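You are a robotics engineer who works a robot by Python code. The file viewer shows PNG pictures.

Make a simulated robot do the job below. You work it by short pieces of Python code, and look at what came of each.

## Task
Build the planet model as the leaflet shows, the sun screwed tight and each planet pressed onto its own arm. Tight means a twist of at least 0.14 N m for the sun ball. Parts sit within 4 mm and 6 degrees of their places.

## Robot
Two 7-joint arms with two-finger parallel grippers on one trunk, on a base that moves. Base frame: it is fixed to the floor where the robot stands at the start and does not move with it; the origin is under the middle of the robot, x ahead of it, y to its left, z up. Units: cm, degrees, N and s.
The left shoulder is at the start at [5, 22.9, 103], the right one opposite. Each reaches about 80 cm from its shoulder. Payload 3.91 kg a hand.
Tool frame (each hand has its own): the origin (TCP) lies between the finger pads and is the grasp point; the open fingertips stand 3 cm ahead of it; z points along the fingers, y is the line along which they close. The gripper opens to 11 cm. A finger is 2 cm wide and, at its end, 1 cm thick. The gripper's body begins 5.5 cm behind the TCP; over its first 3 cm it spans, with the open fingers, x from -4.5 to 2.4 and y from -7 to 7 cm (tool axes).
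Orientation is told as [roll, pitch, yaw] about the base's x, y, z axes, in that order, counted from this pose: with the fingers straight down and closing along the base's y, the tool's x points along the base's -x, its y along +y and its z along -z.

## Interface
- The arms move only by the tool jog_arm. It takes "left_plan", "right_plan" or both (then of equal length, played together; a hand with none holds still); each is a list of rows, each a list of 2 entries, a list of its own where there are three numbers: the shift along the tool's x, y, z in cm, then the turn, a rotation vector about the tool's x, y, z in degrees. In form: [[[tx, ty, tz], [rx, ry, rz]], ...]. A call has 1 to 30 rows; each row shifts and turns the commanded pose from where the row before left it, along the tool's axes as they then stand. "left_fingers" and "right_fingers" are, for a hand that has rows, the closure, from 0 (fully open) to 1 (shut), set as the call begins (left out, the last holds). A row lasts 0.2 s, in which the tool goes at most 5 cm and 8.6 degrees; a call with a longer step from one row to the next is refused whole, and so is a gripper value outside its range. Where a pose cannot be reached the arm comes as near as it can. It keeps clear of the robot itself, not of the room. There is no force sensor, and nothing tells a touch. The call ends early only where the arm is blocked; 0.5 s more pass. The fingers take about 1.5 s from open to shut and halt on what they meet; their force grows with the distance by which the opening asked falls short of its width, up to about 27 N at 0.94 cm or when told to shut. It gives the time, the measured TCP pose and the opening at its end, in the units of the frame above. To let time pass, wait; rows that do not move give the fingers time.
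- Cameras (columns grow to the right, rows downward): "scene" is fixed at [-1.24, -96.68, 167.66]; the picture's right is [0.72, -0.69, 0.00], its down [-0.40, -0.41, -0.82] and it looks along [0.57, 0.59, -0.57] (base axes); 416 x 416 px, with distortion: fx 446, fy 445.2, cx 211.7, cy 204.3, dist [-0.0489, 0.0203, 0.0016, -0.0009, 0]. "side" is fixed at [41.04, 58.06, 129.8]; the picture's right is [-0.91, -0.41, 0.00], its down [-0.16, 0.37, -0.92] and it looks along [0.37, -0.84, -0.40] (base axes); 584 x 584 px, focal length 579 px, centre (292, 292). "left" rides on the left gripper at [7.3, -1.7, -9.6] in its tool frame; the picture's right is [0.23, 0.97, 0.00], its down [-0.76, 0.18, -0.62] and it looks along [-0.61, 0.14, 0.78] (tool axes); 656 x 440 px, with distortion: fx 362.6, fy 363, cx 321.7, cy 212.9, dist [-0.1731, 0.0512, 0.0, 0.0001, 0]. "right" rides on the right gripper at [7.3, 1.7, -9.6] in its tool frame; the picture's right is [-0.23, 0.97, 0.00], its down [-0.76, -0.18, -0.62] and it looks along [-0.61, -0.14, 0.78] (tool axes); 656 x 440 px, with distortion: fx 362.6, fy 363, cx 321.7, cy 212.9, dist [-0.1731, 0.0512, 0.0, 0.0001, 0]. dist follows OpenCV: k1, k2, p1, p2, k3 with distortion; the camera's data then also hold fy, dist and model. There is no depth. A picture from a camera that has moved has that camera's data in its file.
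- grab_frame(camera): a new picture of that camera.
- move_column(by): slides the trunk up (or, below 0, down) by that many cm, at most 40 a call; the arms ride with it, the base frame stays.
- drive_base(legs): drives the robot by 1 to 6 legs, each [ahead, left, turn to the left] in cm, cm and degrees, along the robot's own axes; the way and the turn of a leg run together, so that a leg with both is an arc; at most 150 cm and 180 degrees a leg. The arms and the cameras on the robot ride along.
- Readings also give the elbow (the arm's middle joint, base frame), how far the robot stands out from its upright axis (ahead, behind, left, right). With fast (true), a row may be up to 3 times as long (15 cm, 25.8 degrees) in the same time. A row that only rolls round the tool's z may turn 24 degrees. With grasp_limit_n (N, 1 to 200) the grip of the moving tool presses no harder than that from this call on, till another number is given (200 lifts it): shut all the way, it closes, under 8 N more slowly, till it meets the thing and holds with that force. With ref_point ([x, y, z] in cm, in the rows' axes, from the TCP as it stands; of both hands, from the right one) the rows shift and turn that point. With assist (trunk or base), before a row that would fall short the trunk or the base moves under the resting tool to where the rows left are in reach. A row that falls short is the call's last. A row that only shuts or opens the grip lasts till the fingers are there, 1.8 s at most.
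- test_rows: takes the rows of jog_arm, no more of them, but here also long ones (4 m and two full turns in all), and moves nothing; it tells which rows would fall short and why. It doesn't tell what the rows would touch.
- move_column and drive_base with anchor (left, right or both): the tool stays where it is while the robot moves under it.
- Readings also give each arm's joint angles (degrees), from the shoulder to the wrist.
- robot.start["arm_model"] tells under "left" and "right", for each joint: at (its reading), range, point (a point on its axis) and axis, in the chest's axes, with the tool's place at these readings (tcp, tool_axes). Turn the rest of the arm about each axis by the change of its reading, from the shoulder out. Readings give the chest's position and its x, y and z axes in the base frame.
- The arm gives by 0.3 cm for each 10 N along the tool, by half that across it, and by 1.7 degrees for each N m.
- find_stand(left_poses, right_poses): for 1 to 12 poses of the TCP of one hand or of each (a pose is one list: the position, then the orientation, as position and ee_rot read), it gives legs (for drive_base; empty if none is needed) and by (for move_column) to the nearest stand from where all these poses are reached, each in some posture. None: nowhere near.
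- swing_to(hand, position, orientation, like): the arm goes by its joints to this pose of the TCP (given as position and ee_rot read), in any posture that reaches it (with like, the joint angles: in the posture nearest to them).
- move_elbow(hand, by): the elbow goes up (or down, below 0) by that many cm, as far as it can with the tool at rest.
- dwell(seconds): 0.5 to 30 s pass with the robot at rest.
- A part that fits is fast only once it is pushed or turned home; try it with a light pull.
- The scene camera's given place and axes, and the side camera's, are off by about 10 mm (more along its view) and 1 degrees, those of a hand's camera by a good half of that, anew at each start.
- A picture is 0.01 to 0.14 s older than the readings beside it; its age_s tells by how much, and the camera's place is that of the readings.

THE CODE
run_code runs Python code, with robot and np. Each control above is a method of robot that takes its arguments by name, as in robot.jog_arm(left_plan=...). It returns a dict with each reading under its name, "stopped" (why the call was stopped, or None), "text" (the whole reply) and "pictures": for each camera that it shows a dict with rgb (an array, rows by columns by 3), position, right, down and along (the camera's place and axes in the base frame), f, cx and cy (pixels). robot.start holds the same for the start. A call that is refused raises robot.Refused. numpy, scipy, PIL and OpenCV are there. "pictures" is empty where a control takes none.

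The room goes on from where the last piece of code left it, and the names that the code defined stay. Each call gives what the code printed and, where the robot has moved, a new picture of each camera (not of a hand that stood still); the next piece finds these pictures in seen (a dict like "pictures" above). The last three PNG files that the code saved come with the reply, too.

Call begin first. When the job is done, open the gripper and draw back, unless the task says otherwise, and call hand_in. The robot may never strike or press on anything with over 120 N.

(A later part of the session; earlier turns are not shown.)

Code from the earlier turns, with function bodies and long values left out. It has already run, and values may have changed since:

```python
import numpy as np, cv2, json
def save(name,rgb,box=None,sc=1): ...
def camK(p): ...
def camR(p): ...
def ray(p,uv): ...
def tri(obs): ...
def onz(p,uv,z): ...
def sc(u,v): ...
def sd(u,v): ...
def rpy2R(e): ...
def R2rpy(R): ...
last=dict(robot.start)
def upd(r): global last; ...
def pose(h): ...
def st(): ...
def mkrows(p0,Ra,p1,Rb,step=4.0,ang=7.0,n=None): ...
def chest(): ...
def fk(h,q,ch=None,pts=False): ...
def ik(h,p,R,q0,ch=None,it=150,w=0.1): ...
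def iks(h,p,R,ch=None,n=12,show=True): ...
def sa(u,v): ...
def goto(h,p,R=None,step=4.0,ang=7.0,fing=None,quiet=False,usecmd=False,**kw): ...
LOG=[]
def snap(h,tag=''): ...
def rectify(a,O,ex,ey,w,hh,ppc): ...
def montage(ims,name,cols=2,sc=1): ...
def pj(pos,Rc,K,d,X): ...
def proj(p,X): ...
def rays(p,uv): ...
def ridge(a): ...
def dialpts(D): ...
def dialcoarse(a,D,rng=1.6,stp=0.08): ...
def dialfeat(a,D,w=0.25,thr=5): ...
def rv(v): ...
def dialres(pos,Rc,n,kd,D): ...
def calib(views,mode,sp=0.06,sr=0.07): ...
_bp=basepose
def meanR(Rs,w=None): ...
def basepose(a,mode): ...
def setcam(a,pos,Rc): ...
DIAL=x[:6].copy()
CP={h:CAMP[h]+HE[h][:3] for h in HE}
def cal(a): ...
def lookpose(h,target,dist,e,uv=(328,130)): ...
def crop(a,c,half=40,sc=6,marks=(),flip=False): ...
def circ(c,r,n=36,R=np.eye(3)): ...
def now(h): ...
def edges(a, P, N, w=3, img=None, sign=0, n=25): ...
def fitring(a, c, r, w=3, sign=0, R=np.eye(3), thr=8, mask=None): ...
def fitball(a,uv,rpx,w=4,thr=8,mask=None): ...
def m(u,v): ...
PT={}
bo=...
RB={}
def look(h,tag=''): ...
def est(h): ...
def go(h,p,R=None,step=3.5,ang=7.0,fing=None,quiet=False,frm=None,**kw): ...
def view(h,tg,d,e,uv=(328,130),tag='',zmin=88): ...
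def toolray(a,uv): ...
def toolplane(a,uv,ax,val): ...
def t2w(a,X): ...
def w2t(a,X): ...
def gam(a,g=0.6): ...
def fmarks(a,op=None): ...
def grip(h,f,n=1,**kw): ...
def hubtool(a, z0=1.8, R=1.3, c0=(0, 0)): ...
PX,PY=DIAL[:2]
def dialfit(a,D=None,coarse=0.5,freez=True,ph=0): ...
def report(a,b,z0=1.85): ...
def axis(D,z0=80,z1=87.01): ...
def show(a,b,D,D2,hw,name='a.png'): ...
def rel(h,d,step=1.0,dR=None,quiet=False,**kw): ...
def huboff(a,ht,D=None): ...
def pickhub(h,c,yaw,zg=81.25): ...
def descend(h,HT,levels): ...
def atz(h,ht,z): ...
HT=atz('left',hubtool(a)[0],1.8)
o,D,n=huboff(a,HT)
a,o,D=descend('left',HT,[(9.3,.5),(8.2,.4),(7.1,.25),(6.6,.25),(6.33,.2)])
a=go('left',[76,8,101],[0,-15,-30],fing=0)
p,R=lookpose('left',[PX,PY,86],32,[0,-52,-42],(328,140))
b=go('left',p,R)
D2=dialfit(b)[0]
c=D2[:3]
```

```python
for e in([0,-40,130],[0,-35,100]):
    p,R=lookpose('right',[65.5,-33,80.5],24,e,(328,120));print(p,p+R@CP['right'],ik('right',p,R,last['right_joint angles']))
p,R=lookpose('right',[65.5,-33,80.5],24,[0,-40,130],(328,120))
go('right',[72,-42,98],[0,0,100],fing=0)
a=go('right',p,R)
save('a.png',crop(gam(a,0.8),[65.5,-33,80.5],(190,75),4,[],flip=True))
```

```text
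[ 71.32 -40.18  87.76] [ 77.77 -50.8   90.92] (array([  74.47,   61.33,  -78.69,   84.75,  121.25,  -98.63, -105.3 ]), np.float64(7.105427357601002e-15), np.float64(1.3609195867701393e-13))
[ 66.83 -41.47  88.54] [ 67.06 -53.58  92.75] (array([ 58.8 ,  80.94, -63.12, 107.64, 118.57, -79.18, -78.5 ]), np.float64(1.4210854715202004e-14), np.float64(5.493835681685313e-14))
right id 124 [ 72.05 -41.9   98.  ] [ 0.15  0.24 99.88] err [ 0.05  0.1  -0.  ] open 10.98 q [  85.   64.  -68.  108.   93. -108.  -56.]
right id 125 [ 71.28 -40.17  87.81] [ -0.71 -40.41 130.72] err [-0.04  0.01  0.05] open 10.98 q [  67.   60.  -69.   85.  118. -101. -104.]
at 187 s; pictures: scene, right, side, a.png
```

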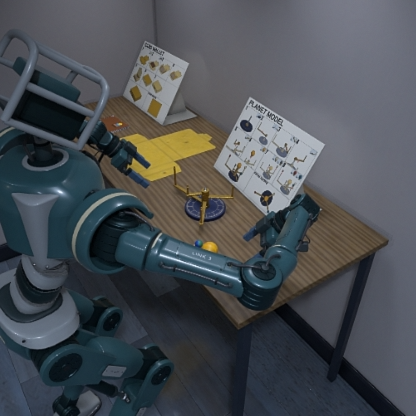

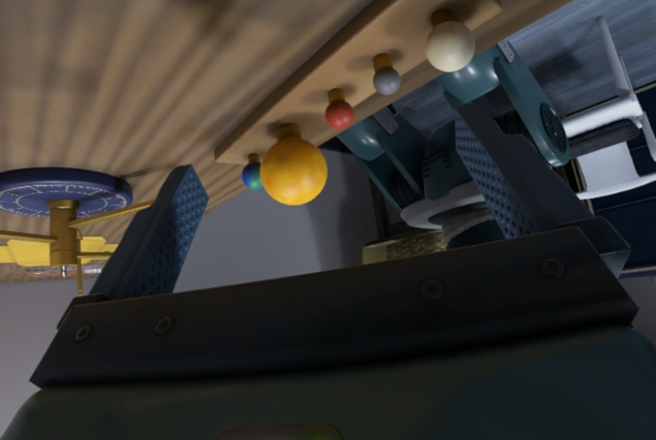

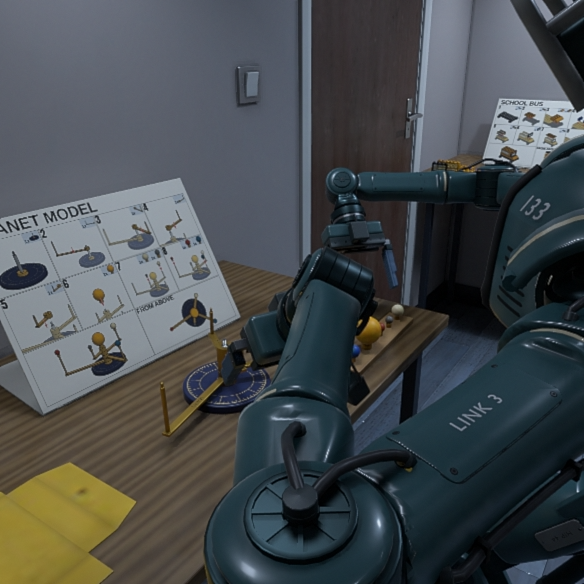

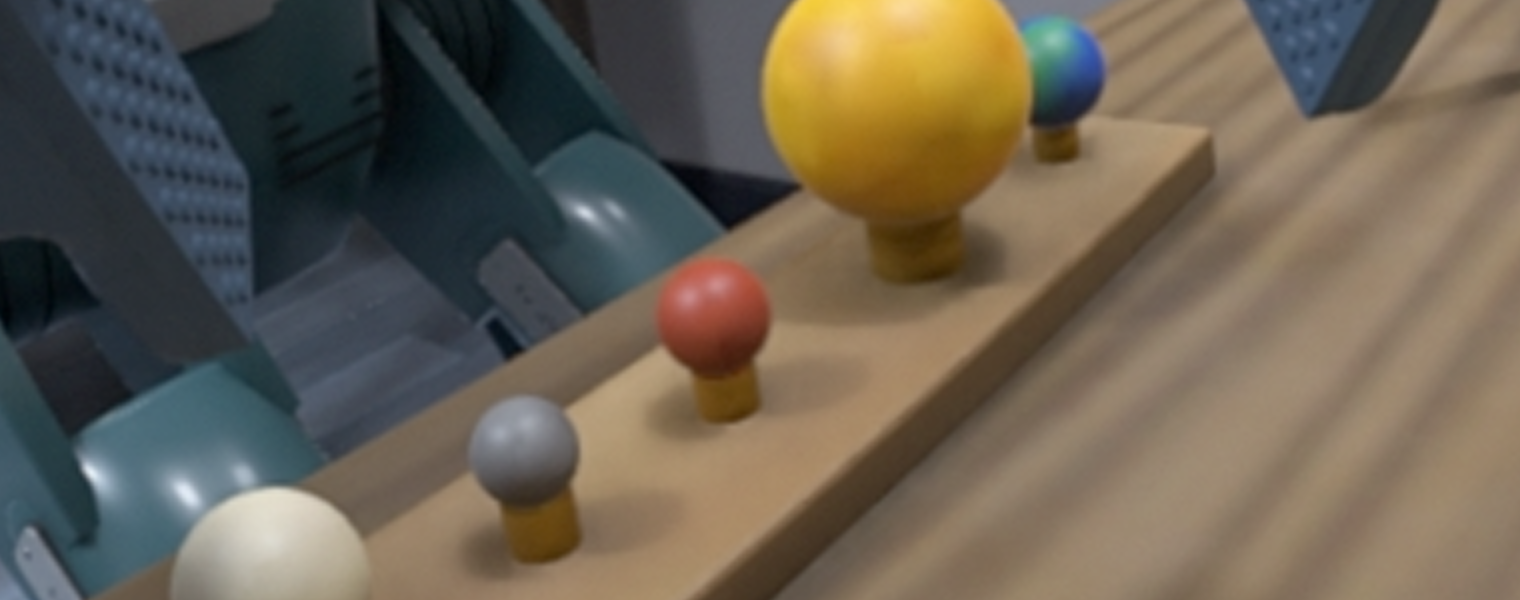

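```python
A125=a
for k,(r,o) in bo.items():
    o=list(o)+[(125,proj(a,PT[k]))]
    if k in('venus',): o+= [(32,proj(LOG[32],PT[k])),(33,proj(LOG[33],PT[k])),(35,proj(LOG[35],PT[k]))]
    if k=='earth': o=o[:-1]
    fs=[(LOG[i],*fitball(LOG[i],uv,RB[k]/np.linalg.norm(PT[k]-LOG[i]['position'])*362)) for i,uv in o]
    X,e=tri([(f[0],f[1]) for f in fs]);rr=[np.sin(f[2])*np.linalg.norm(X-f[0]['position']) for f in fs];PT[k]=X;RB[k]=np.median(rr);print(k,X,e,np.array(rr))
ZR=78.9
montage([crop(gam(a,0.8),PT[k]-[0,0,dz],hf,s,[circ([*PT[k][:2],ZR],r,18),(np.array([PT[k]-[0,0,z] for z in np.arange(0,3.6,.5)]),(0,255,0))]) for k,r,hf,s,dz in(('sun',0.85,60,5,1),('mars',.45,30,10,.8),('merc',.45,30,10,.8),('venus',.45,37,8,.8))],'a.png',2)
```

```text
sun [ 66.27 -28.79  82.62] [0.09, 0.07, 0.03] [2.38 2.39 2.4 ]
earth [ 67.04 -23.4   81.15] [0.12, 0.09, 0.04, 0.01, 0.01] [1.18 1.17 1.18 1.18 1.17]
mars [ 65.48 -34.29  80.83] [0.14, 0.08, 0.07, 0.04, 0.01] [0.88 0.89 0.88 0.87 0.88]
merc [ 64.91 -38.25  80.69] [0.14, 0.07, 0.06, 0.04, 0.0] [0.74 0.75 0.74 0.74 0.74]
venus [ 64.38 -42.23  81.09] [0.13, 0.06, 0.15, 0.08, 0.02, 0.05, 0.02, 0.05] [1.14 1.12 1.03 1.1  1.15 1.13 1.14 1.15]
at 187 s; pictures: a.png
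```

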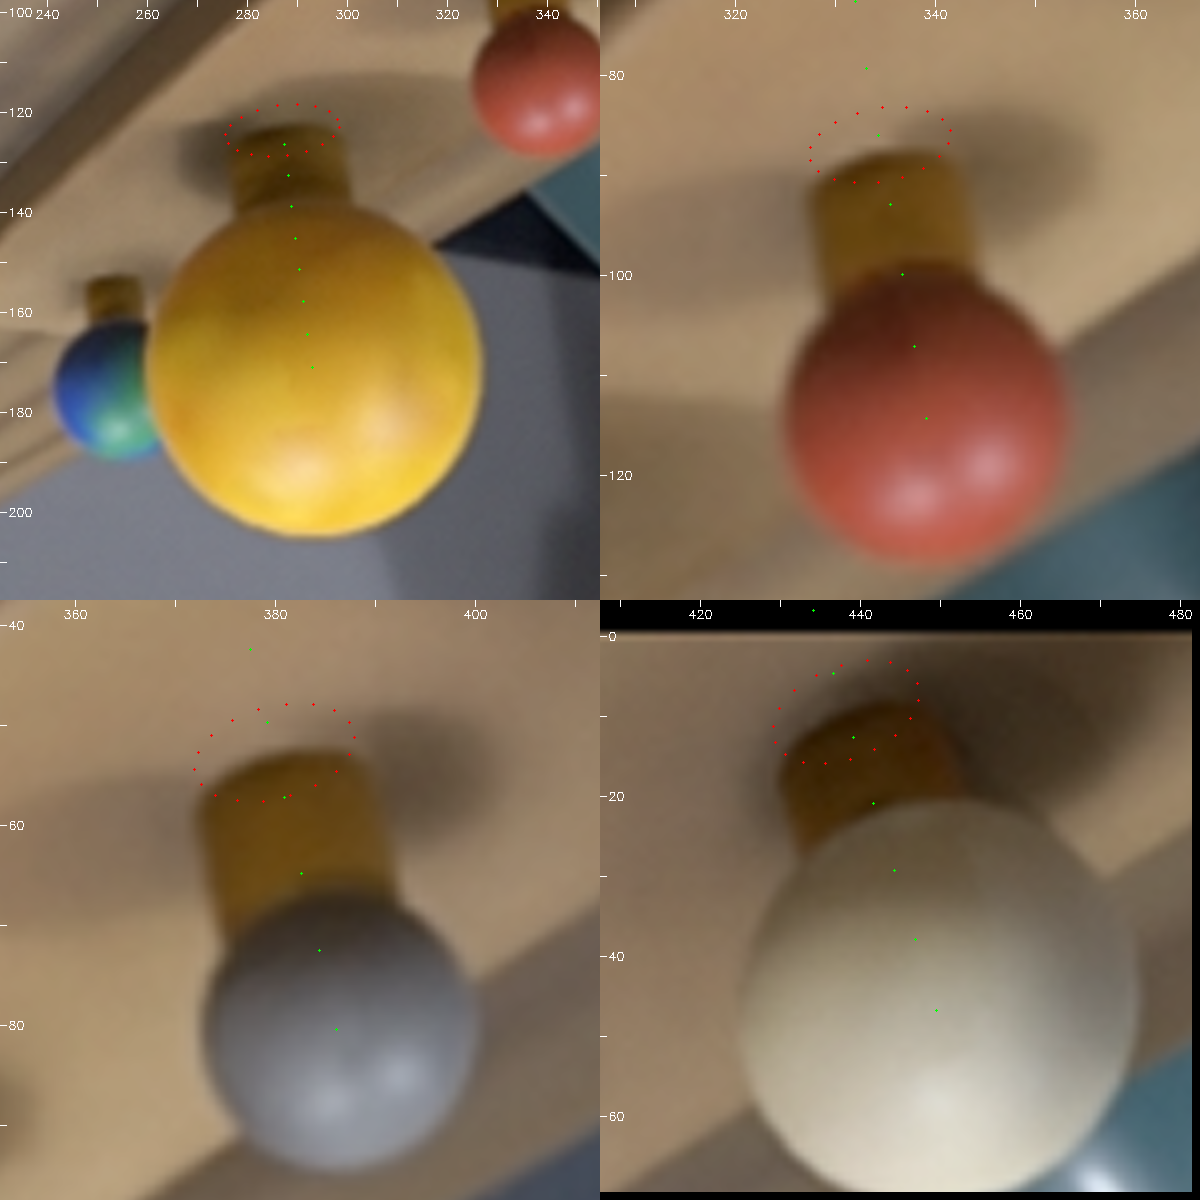

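```python
RB.update(sun=2.4,earth=1.19,mars=0.89,merc=0.745,venus=1.145)
SOCK=dict(sun=3.4,earth=1.95,mars=1.64,merc=1.49,venus=1.89)
def ballpos(a,X,r,w=4,mask=None):
    uv,al,e=fitball(a,proj(a,X),r/np.linalg.norm(X-a['position'])*362,w,mask=mask)
    o,d=ray(a,uv);return o+d*r/np.sin(al),uv,e
go('right',[70,-38,95],[0,-10,100])
a=go('right',[*PT['sun'][:2],92],[0,0,82],fing=0.35)
X,uv,e=ballpos(a,PT['sun'],2.4);print(X,onz(a,uv,82.6),e)
X=onz(a,uv,82.6)
a=go('right',[*X[:2],84.4],[0,0,82],step=1.5)
X,uv,e=ballpos(a,PT['sun'],2.4);print(X,onz(a,uv,82.6),e,w2t(a,X))
```

```text
right id 126 [ 69.94 -37.98  94.9 ] [-0.19 -9.72 99.88] err [-0.06  0.02 -0.1 ] open 10.98 q [ 79.  66. -67. 113.  99. -98. -53.]
right id 127 [ 66.24 -28.68  92.07] [ 0.24  0.12 81.95] err [-0.03  0.11  0.07] open 7.18 q [  81.   52.  -75.  124.   91. -100.  -10.]
[ 66.18 -28.77  82.55] [ 66.17 -28.79  82.6 ] 0.11538048312130388
right id 128 [ 66.11 -28.87  84.23] [ 0.35  0.05 82.01] err [-0.06 -0.08 -0.17] open 7.18 q [ 75.  53. -82. 124.  80. -92. -12.]
[ 66.2  -28.79  82.51] [ 66.17 -28.84  82.6 ] 0.15607657722118895 [-0.09 -0.08  1.73]
at 192 s; pictures: scene, right, side
```

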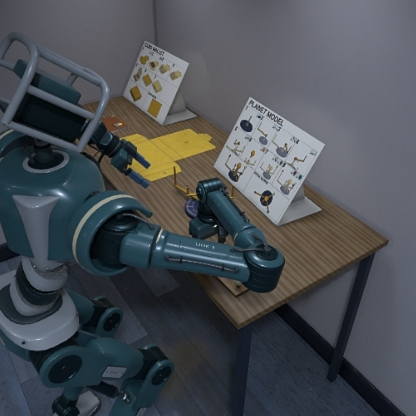

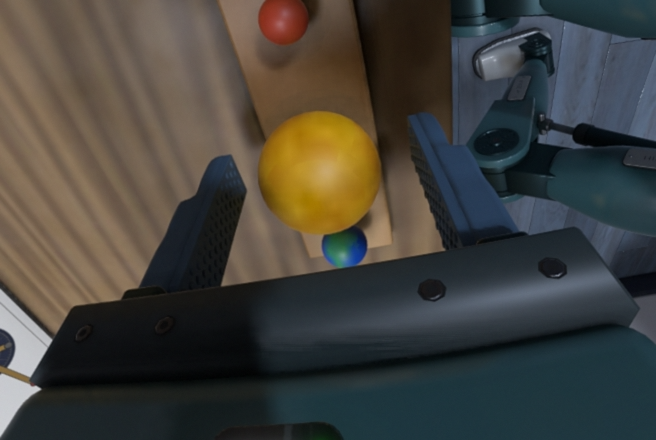

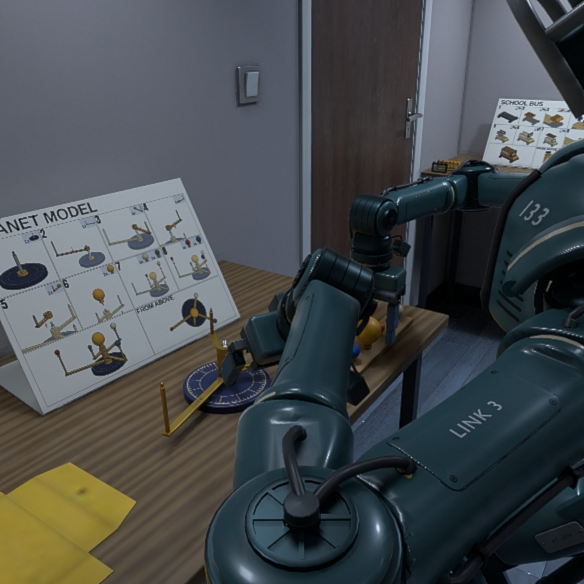

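```python
def centre(h,X,r,zt,tol=0.04,n=3):
    a=look(h)
    for i in range(n):
        X,uv,e=ballpos(a,X,r);bt=w2t(a,X);print('ball in tool',bt,round(e,2))
        d=a['TR']@(bt-[0,0,zt])
        if np.hypot(*d[:2])<tol and abs(d[2])<0.15: break
        a=rel(h,d,0.5,quiet=True)
    return a,X
a,X=centre('right',X,2.4,1.8)
a=grip('right',1.0,grasp_limit_n=10);print(w2t(a,ballpos(a,X,2.4)[0]))
bt=w2t(a,X)
a=rel('right',[0,0,2.5],0.5);print(w2t(a,ballpos(a,t2w(a,bt),2.4)[0]))
a=rel('right',[0,0,8],2);print(w2t(a,ballpos(a,t2w(a,bt),2.4)[0]))
```

```text
ball in tool [-0.1  -0.08  1.73] 0.21
ball in tool [0.06 0.04 1.84] 0.2
ball in tool [-0.09  0.07  1.86] 0.2
right grip 1.0 open 4.71 id 133 [ 66.13 -28.8   84.26]
[0.   0.01 1.7 ]
right id 134 [ 66.13 -28.77  86.86] [ 0.25 -0.02 82.02] err [-0.    0.03  0.09] open 4.71 q [ 77.  53. -80. 125.  84. -94. -11.]
[-0.01 -0.    1.72]
right id 135 [ 66.02 -28.82  94.9 ] [ 0.27  0.03 82.01] err [-0.1  -0.05  0.05] open 4.71 q [  86.   52.  -73.  124.   96. -103.   -9.]
[0.01 0.   1.7 ]
at 199 s; pictures: scene, right, side
```

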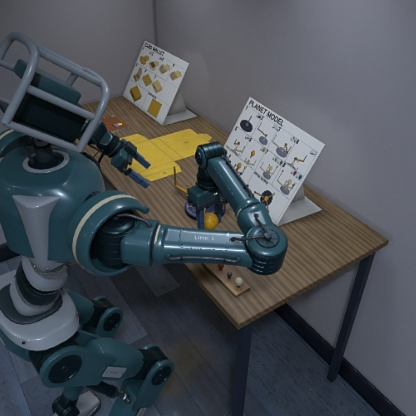

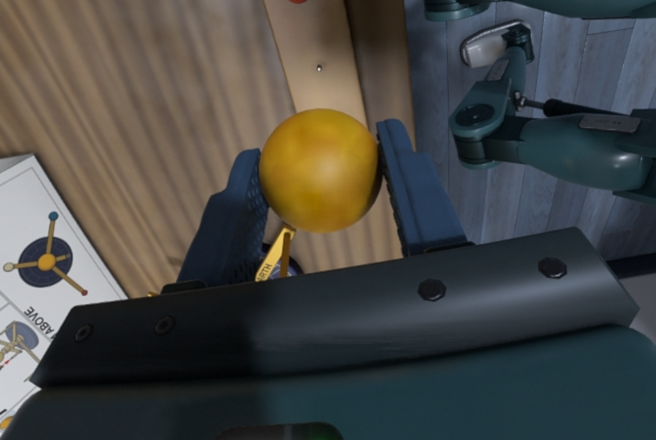

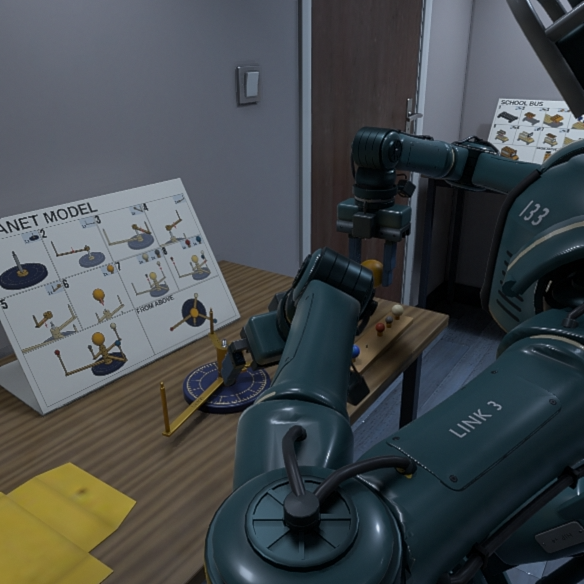

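```python
SUNT=np.array([0.0,0.0,1.72])
def truth(a):
    D=dialfit(a,coarse=0.3)[0];return a['TP']-(D[:3]-DIAL[:3])
for ids,ht,lv in((range(73,79),[0.16,0.02,1.81],[9.3,8.2,7.1,5.2,3.9]),(range(92,98),[-0.01,0.03,1.81],[9.3,8.2,7.1,5.4,4.95]),(range(112,118),[0.03,0.01,1.8],[9.3,8.2,7.1,6.6,6.33])):
    ids=list(ids);T=[truth(LOG[i]) for i in ids]
    for k in range(len(ids)-1):
        a=LOG[ids[k]];o=T[k]+a['TR']@ht-DIAL[:3];cmd=np.array([-.8*o[0],-.8*o[1],lv[k]-o[2]])
        print(ids[k],'jit',T[k+1]-T[k]-cmd,'read-true',a['tp']-T[k],'cam-true',_bp(a,'cam')[0]-T[k],'fk-true',_bp(a,'fk')[0]-T[k])
```

```text
73 jit [0.02 0.01 0.04] read-true [-0.03  0.04  0.06] cam-true [-0.04  0.05  0.75] fk-true [ 0.06 -0.05 -0.11]
74 jit [-0.    0.05  0.04] read-true [ 0.01 -0.02  0.12] cam-true [-0.03  0.07  0.82] fk-true [ 0.05 -0.03 -0.07]
75 jit [-0.01 -0.03 -0.1 ] read-true [ 0.1   0.03 -0.07] cam-true [0.   0.09 0.77] fk-true [ 0.05 -0.04 -0.03]
76 jit [-0.   -0.02  0.17] read-true [ 0.02 -0.02 -0.03] cam-true [-0.07  0.04  0.72] fk-true [ 0.   -0.02 -0.04]
77 jit [ 0.   -0.01 -0.05] read-true [-0.   -0.07 -0.05] cam-true [-0.06  0.05  0.78] fk-true [ 0.03 -0.01 -0.03]
92 jit [ 0.03 -0.11 -0.11] read-true [-0.07  0.13  0.06] cam-true [0.11 0.17 0.8 ] fk-true [ 0.05 -0.03  0.06]
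93 jit [-0.02 -0.11  0.08] read-true [ 0.07  0.03 -0.08] cam-true [0.1  0.11 0.75] fk-true [ 0.07 -0.01  0.05]
94 jit [-0.    0.06 -0.11] read-true [ 0.04  0.1  -0.06] cam-true [0.1  0.12 0.76] fk-true [0.05 0.02 0.09]
95 jit [-0.   -0.   -0.02] read-true [-0.02 -0.    0.02] cam-true [0.08 0.08 0.77] fk-true [ 0.04 -0.01  0.08]
96 jit [0.   0.03 0.04] read-true [ 0.1   0.09 -0.03] cam-true [0.12 0.13 0.8 ] fk-true [0.04 0.04 0.1 ]
112 jit [-0.05 -0.02 -0.12] read-true [0.05 0.1  0.13] cam-true [-0.31 -0.48  0.17] fk-true [ 0.01  0.07 -0.03]
113 jit [0.05 0.02 0.05] read-true [-0.11 -0.04 -0.07] cam-true [-0.38 -0.56  0.09] fk-true [0.02 0.02 0.01]
114 jit [-0.03  0.01  0.08] read-true [-0.07 -0.04 -0.  ] cam-true [-0.3  -0.51  0.1 ] fk-true [0.02 0.05 0.  ]
115 jit [-0.03  0.01 -0.  ] read-true [-0.05  0.06 -0.  ] cam-true [-0.33 -0.52  0.08] fk-true [ 0.01  0.06 -0.03]
116 jit [-0.03  0.01  0.12] read-true [-0.07  0.08 -0.05] cam-true [-0.36 -0.5   0.1 ] fk-true [ 0.03  0.02 -0.  ]
at 199 s; pictures: none, as the robot has not moved
```

```python
p,R=lookpose('left',[PX,PY,88],27,[0,-58,-62],(328,80));print(p,p+R@CP['left'],ik('left',p,R,last['left_joint angles']))
b=go('left',p+[0,0,1.5],R,fing=1.0)
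go('right',[72,-22,98],[0,0,140],step=2.5)
go('right',[PX,PY,97],[0,0,195],step=2.5)
a=go('right',[PX,PY,93.2],[0,0,195],step=1.5);b=look('left')
def suninfo(a,b):
    D,n,e=dialfit(a,coarse=0.3);X,uv,e2=ballpos(a,t2w(a,SUNT),2.4);print('dial',D[:4],n,'sun in tool',w2t(a,X),'sun-dial',X-D[:3]);return D,X
D,X=suninfo(a,b);D2,n,e=dialfit(b);print(D2,n)
X2=X-D[:3]+D2[:3]
save('a.png',crop(b,X2-[0,0,2],(60,70),7,[axis(D2),(circ(X2-[0,0,3.4],0.8),(0,255,0))],flip=True))
```

```text
[76.61  3.18 95.61] [68.81 12.72 94.58] (array([  53.45,   60.  ,  -50.59,  118.65,  -89.8 ,   47.1 , -171.  ]), np.float64(0.007368796679516613), np.float64(23.446223346232262))
left id 137 [73.93  3.32 96.28] [ -1.41 -53.63 -54.05] err [-2.68  0.13 -0.84] open 0.0 q [  85.   68.  -87.  127.  -98.   36. -173.]
right id 139 [ 72.09 -21.8   97.77] [ -0.22   0.5  140.11] err [ 0.09  0.2  -0.23] open 4.71 q [  90.   35.  -77.  107.   93. -102.  -68.]
right id 140 [83.1  -9.47 97.04] [  -0.16   -0.22 -165.11] err [-0.11 -0.33  0.04] open 4.71 q [  94.    5.  -83.   62.   90.  -98. -137.]
right id 141 [83.26 -9.09 93.21] [   0.27   -0.02 -165.26] err [0.04 0.05 0.01] open 4.71 q [  90.    4.  -85.   63.   88.  -95. -136.]
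dial [83.26 -9.25 79.45 20.01] 97 sun in tool [0.03 0.01 1.67] sun-dial [ 0.03  0.15 12.09]
[83.23 -9.14 79.5  20.28  4.27  6.2 ] 54
at 206 s; pictures: scene, right, left, side, a.png
```

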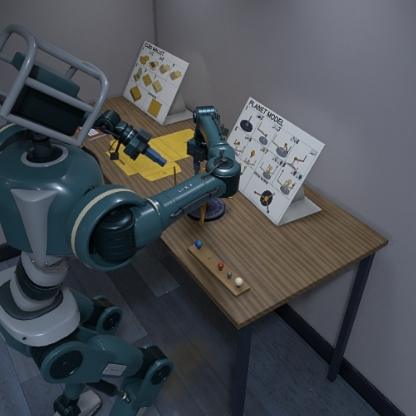

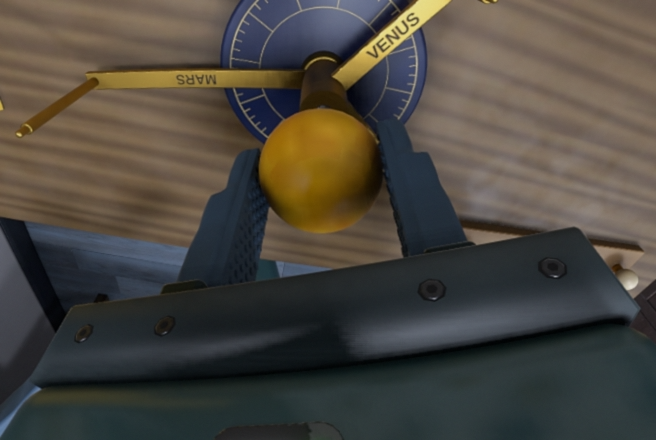

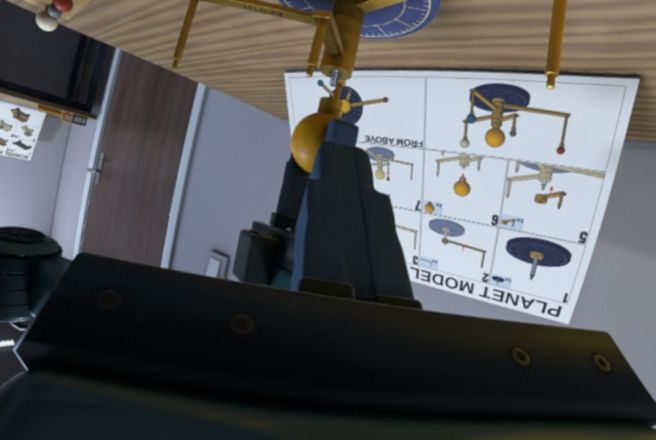

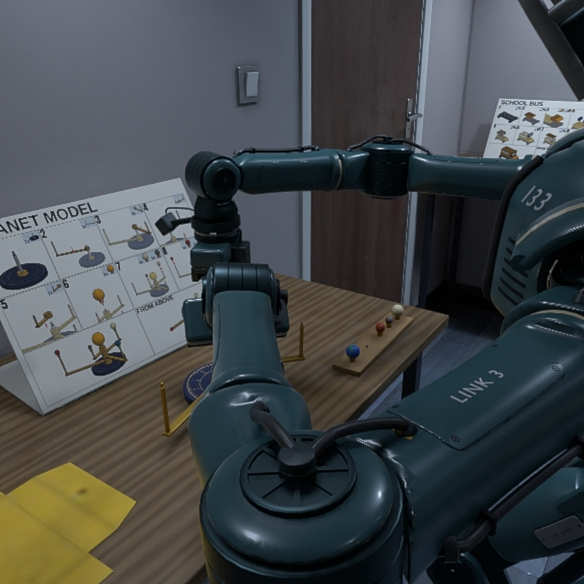

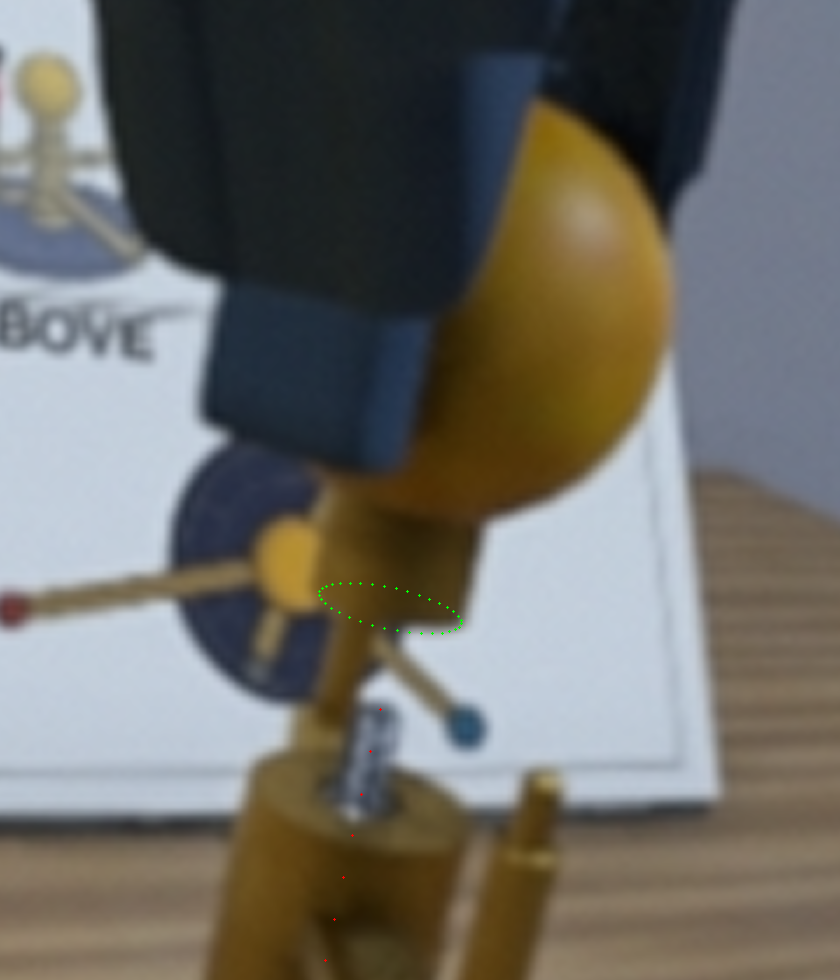

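```python
b=grip('left',0.0)
def sunstate(verbose=True):
    a=look('right');b=look('left')
    D,n,e=dialfit(a,DCUR,coarse=0.3);X,uv,e2=ballpos(a,t2w(a,SUNT),2.4);bt=w2t(a,X)
    D2,n2,_=dialfit(b,DCUR,coarse=0.3)
    uv2,al,e3=fitball(b,proj(b,X-D[:3]+D2[:3]),2.4/np.linalg.norm(X-b['position'])*362,4)
    o,d=ray(b,uv2);t=((D2[:2]-o[:2])@d[:2])/(d[:2]@d[:2]);Xl=o+d*t-D2[:3]
    if verbose: print('yaw %.2f'%R2rpy(a['TR'])[2],'dial',D[:4],'bt',bt,'R:sun-dial',X-D[:3],'L:',Xl,'px',uv2,'ph %.2f'%D2[3],'open',last['right_opening'])
    return a,b,X-D[:3],Xl,D,D2
DCUR=DIAL.copy()
a,b,o,ol,D,D2=sunstate()
for tz in(11.4,11.15):
    rel('right',[-o[0]*.8,-o[1]*.8,tz-o[2]],0.4,quiet=True);a,b,o,ol,D,D2=sunstate()
def sunpic(b,D2,o): return crop(b,D2[:3]+[0,0,9],(50,60),5,[axis(D2),(circ(D2[:3]+o-[0,0,3.4],0.85),(0,255,0))],flip=True)
save('a.png',sunpic(b,D2,o),None,1.5)
```

```text
left grip 0.0 open 10.99 id 143 [73.94  3.3  96.28]
yaw -165.26 dial [83.25 -9.24 79.46 20.01] bt [0.03 0.01 1.67] R:sun-dial [ 0.04  0.11 12.11] L: [ 0.17  0.15 12.18] px [322.37 144.03] ph 20.33 open 4.71
yaw -165.20 dial [83.24 -9.23 79.47 20.05] bt [0.04 0.01 1.66] R:sun-dial [ 0.02  0.13 11.32] L: [ 0.16  0.14 11.37] px [324.29 133.89] ph 20.34 open 4.71
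yaw -165.20 dial [83.26 -9.19 79.52 20.12] bt [0.03 0.01 1.66] R:sun-dial [ 0.02 -0.02 11.19] L: [ 0.08  0.07 11.28] px [323.33 132.43] ph 20.27 open 4.71
at 209 s; pictures: scene, right, left, side, a.png
```

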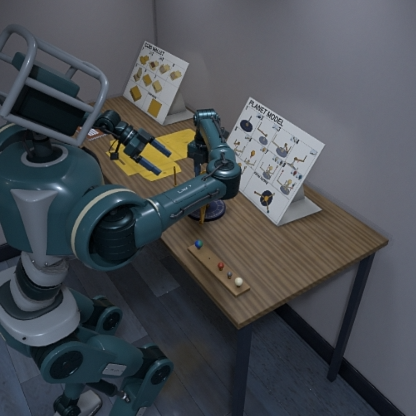

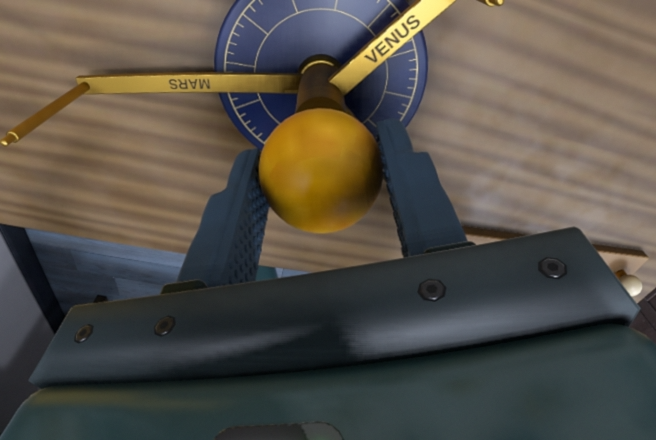

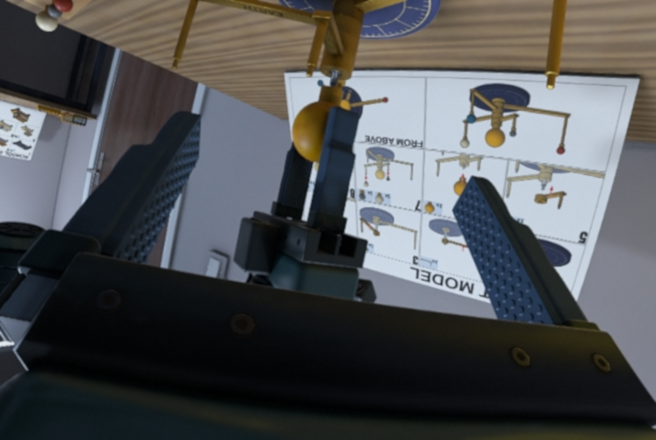

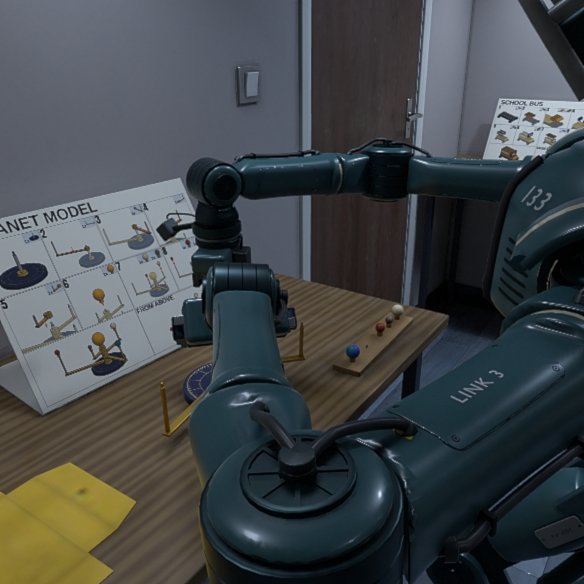

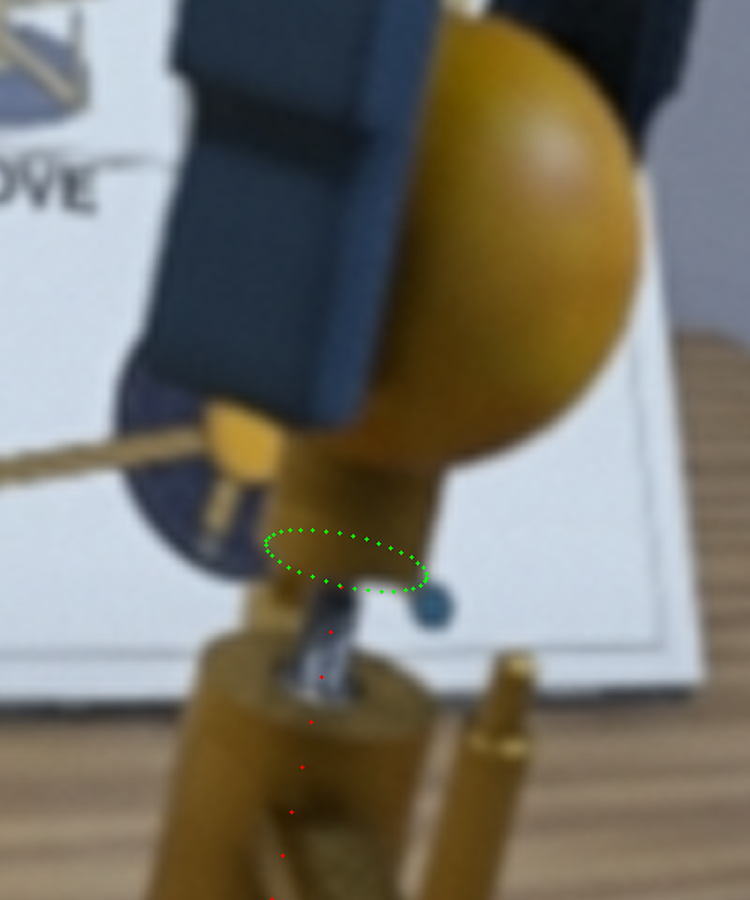

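```python
ims=[]
for k in range(4):
    rel('right',[-o[0]*.4,-o[1]*.4,-0.2],0.2,quiet=True);a,b,o,ol,D,D2=sunstate();ims.append(sunpic(b,D2,o))
montage(ims,'a.png',2)
```

```text
yaw -165.20 dial [83.26 -9.18 79.46 20.04] bt [0.04 0.01 1.66] R:sun-dial [ 0.11  0.04 10.95] L: [ 0.15  0.14 11.04] px [325.05 129.75] ph 20.29 open 4.71
yaw -165.25 dial [83.21 -9.18 79.46 20.1 ] bt [0.04 0.01 1.66] R:sun-dial [ 0.05 -0.04 10.73] L: [ 0.1   0.09 10.81] px [324.85 126.53] ph 20.26 open 4.71
yaw -165.18 dial [83.29 -9.24 79.54 20.11] bt [0.04 0.01 1.66] R:sun-dial [ 0.06  0.   10.59] L: [ 0.12  0.1  10.66] px [325.43 124.84] ph 20.32 open 4.71
yaw -165.15 dial [83.22 -9.19 79.48 20.15] bt [0.04 0.02 1.65] R:sun-dial [ 0.08 -0.01 10.42] L: [ 0.12  0.11 10.5 ] px [325.97 122.72] ph 20.31 open 4.71
at 211 s; pictures: scene, right, side, a.png
```

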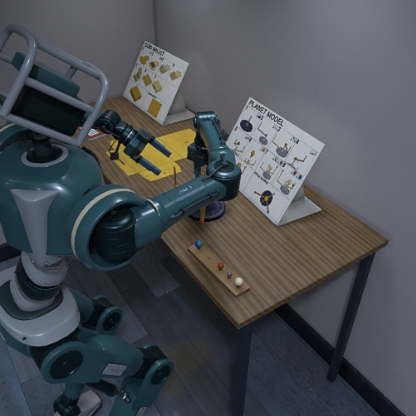

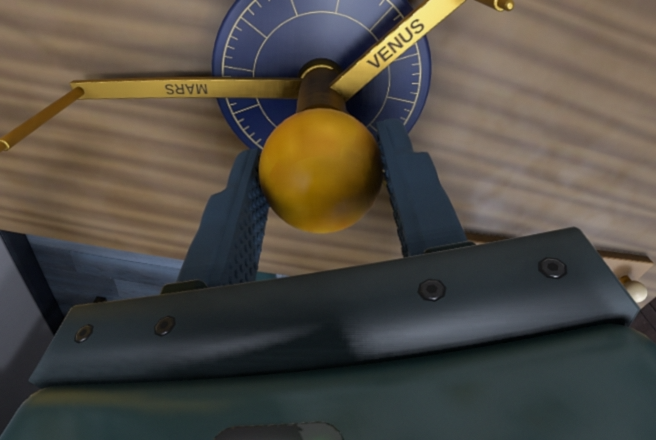

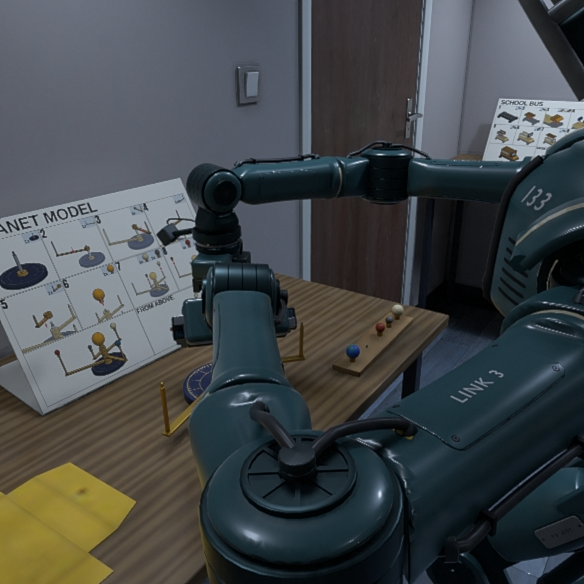

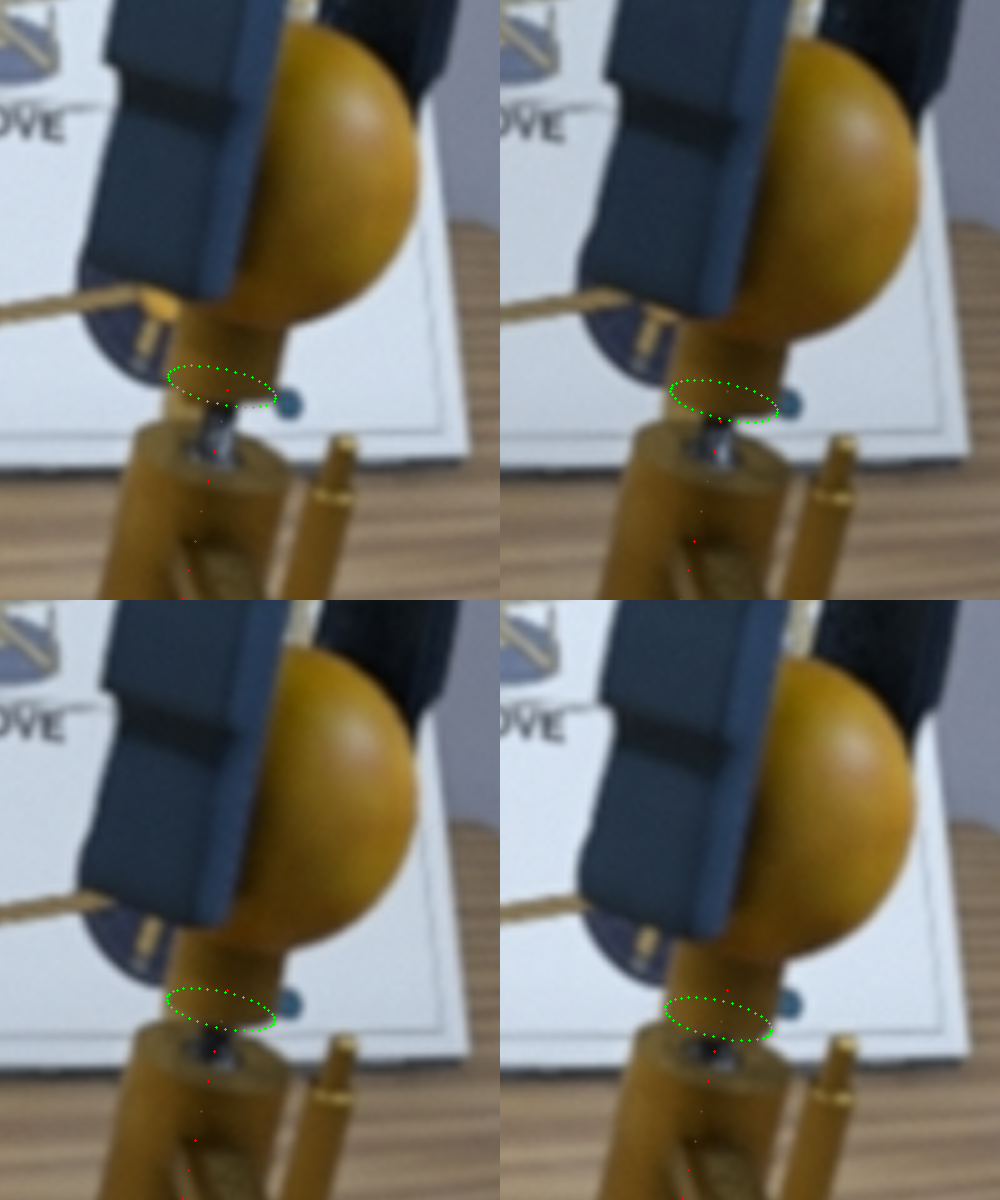

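```python
ims=[];prev=ol[2];lag=0
for k in range(4):
    rel('right',[-o[0]*.3,-o[1]*.3,-0.13],0.2,quiet=True);a,b,o,ol,D,D2=sunstate();ims.append(sunpic(b,D2,o))
    lag+=0.13-(prev-ol[2]);prev=ol[2];print('lag',lag)
    if lag>0.16: break
montage(ims,'a.png',2)
```

```text
yaw -165.16 dial [83.3  -9.2  79.47 20.06] bt [0.02 0.02 1.67] R:sun-dial [-0.03 -0.   10.24] L: [ 0.08  0.07 10.31] px [325.9  120.27] ph 20.29 open 4.73
lag -0.05119241538842345
yaw -165.17 dial [83.3  -9.21 79.47 20.06] bt [0.02 0.01 1.68] R:sun-dial [-0.03  0.01 10.23] L: [ 0.07  0.06 10.32] px [325.97 120.05] ph 20.18 open 4.73
lag 0.08202072700725638
yaw -165.18 dial [83.29 -9.22 79.49 20.04] bt [0.02 0.02 1.67] R:sun-dial [-0.01  0.01 10.24] L: [ 0.08  0.07 10.31] px [326.22 120.13] ph 20.26 open 4.73
lag 0.20947179872763344
at 213 s; pictures: scene, side, a.png
```

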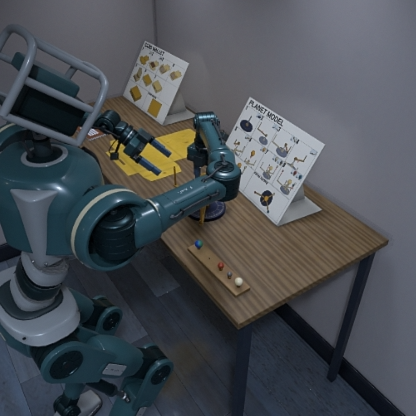

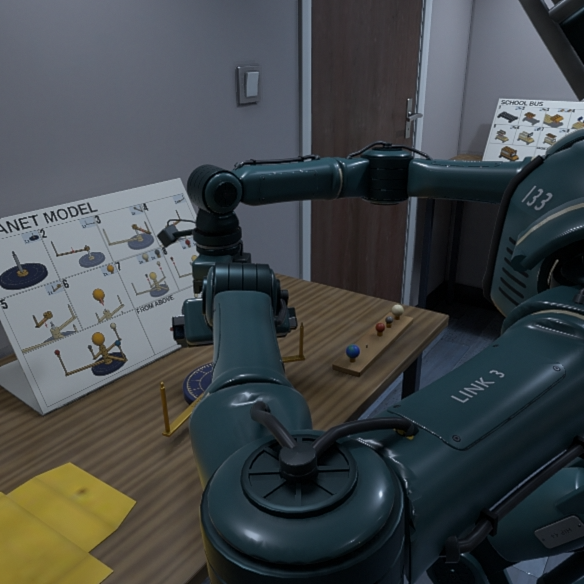

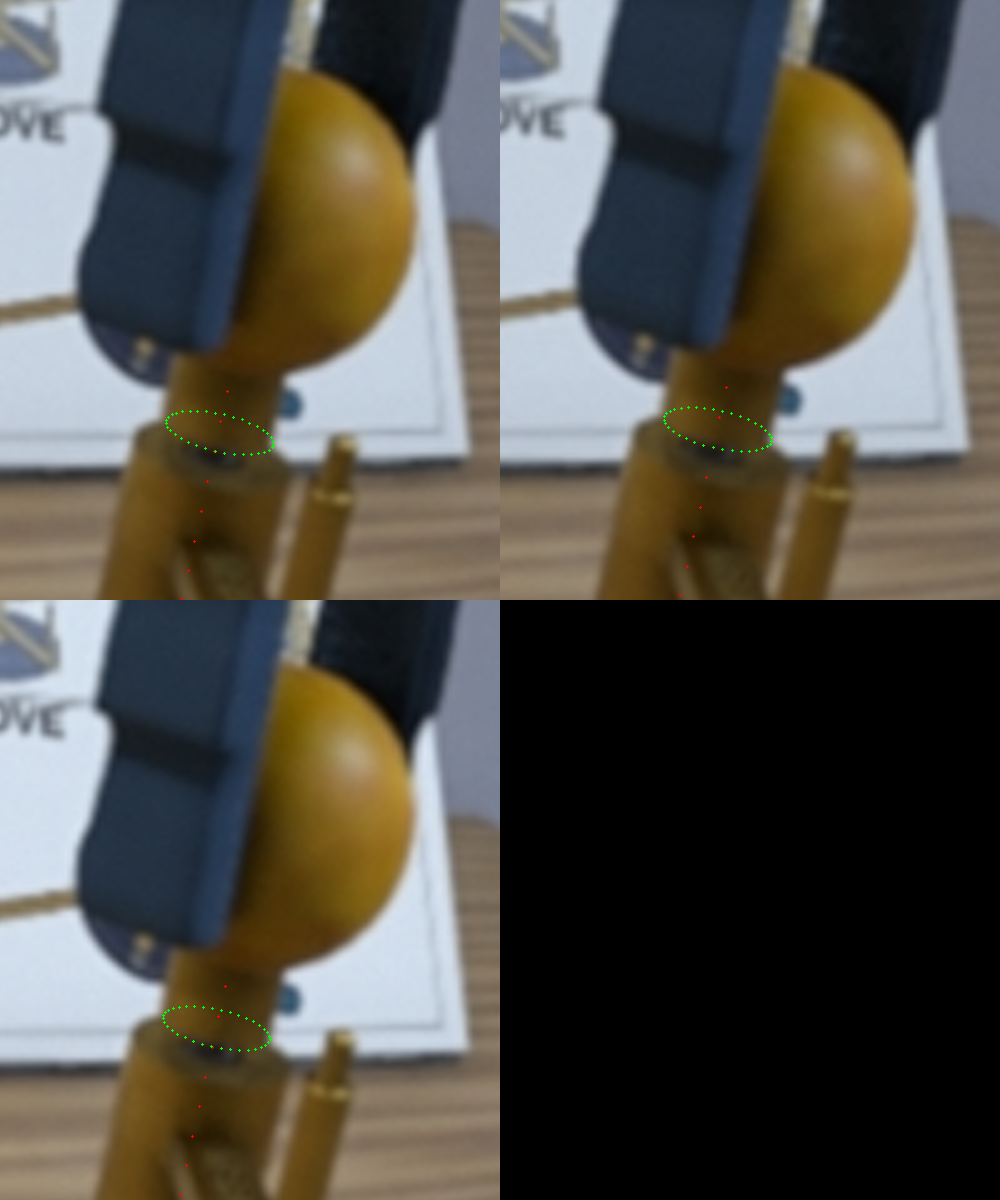

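```python
def twist(deg,dz=0,per=10,**kw):
    n=int(np.ceil(abs(deg)/per));rows=[[[0,0,dz/n],[0,0,deg/n]]]*n
    r=upd(robot.jog_arm(right_plan=rows,**kw))
    if r['stopped']: print(r['text'])
    return r
ims=[]
for k in range(2):
    twist(90,0.0);a,b,o,ol,D,D2=sunstate();ims.append(sunpic(b,D2,o));DCUR=D.copy();print(last['right_joint angles'])
    if abs(D[3]-20.1)>2: break
montage(ims,'a.png',2)
```

```text
yaw 105.20 dial [83.27 -9.21 79.47 20.1 ] bt [0.01 0.01 1.65] R:sun-dial [ 0.02  0.03 10.2 ] L: [ 0.06  0.05 10.25] px [326.02 119.  ] ph 20.17 open 4.73
[88.0, 4.5, -84.7, 63.0, 85.9, -93.8, -47.0]
yaw 14.99 dial [83.24 -9.11 79.46 19.81] bt [0.01 0.   1.66] R:sun-dial [ 0.03 -0.   10.16] L: [ 0.09  0.08 10.25] px [326.4  119.51] ph 20.29 open 4.73
[84.8, 4.3, -80.5, 63.2, 81.3, -95.8, 42.9]
at 217 s; pictures: scene, right, side, a.png
```

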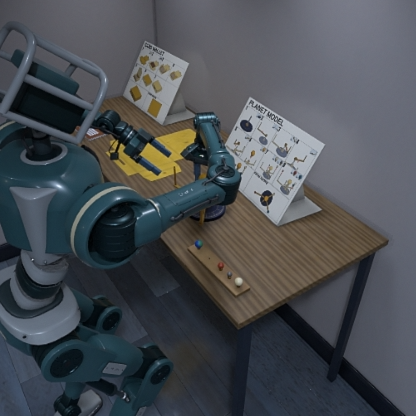

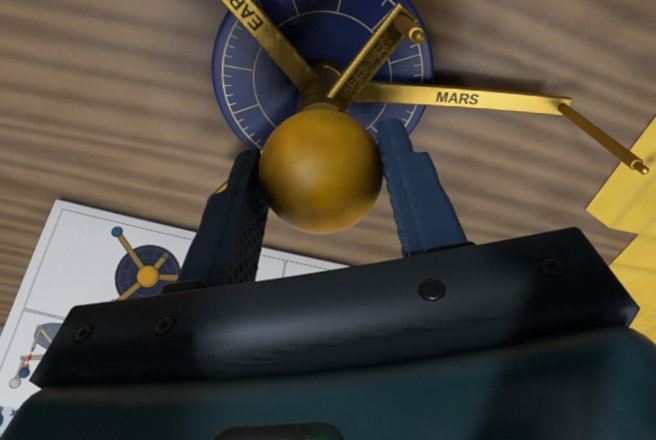

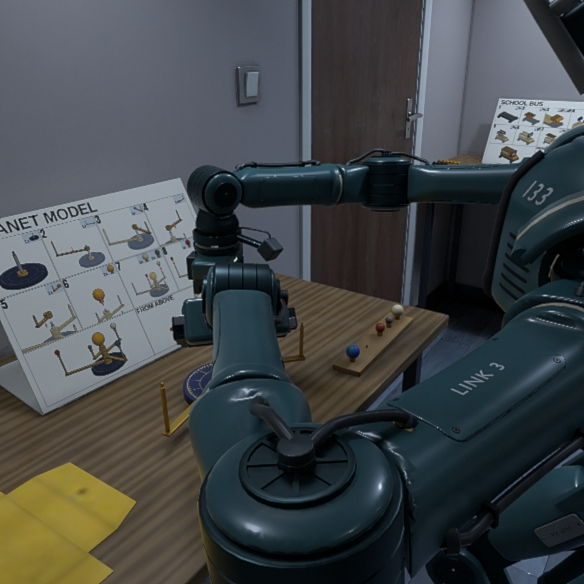

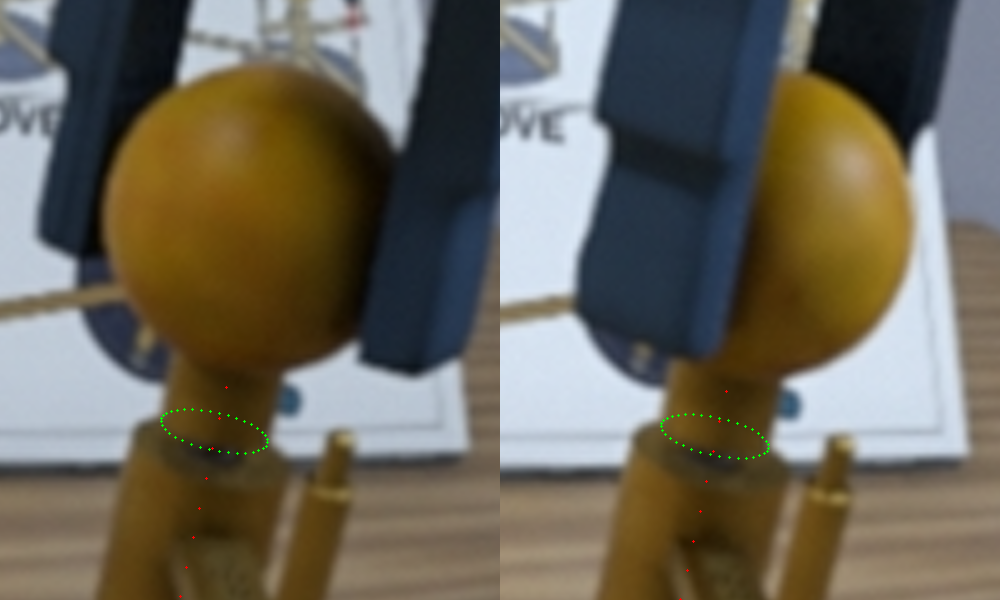

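```python
TOT=180
twist(115,0.04);TOT+=115;a,b,o,ol,D,D2=sunstate();print(last['right_joint angles'])
ims=[sunpic(b,D2,o)]
grip('right',0.44);a,b,o,ol,D,D2=sunstate();ims.append(sunpic(b,D2,o))
montage(ims,'a.png',2)
```

```text
yaw -100.07 dial [83.22 -9.18 79.48 20.  ] bt [0.01 0.01 1.66] R:sun-dial [-0.02 -0.03 10.13] L: [ 0.06  0.05 10.2 ] px [326.11 118.53] ph 20.21 open 4.73
[80.4, 3.6, -73.7, 63.5, 74.3, -99.4, 157.2]
right grip 0.44 open 6.2 id 179 [83.19 -9.22 91.06]
yaw -100.11 dial [83.23 -9.17 79.49 20.17] bt [0.02 0.01 1.45] R:sun-dial [-0.02 -0.02 10.13] L: [ 0.07  0.06 10.2 ] px [326.06 118.4 ] ph 20.22 open 6.2
at 221 s; pictures: scene, right, side, a.png
```

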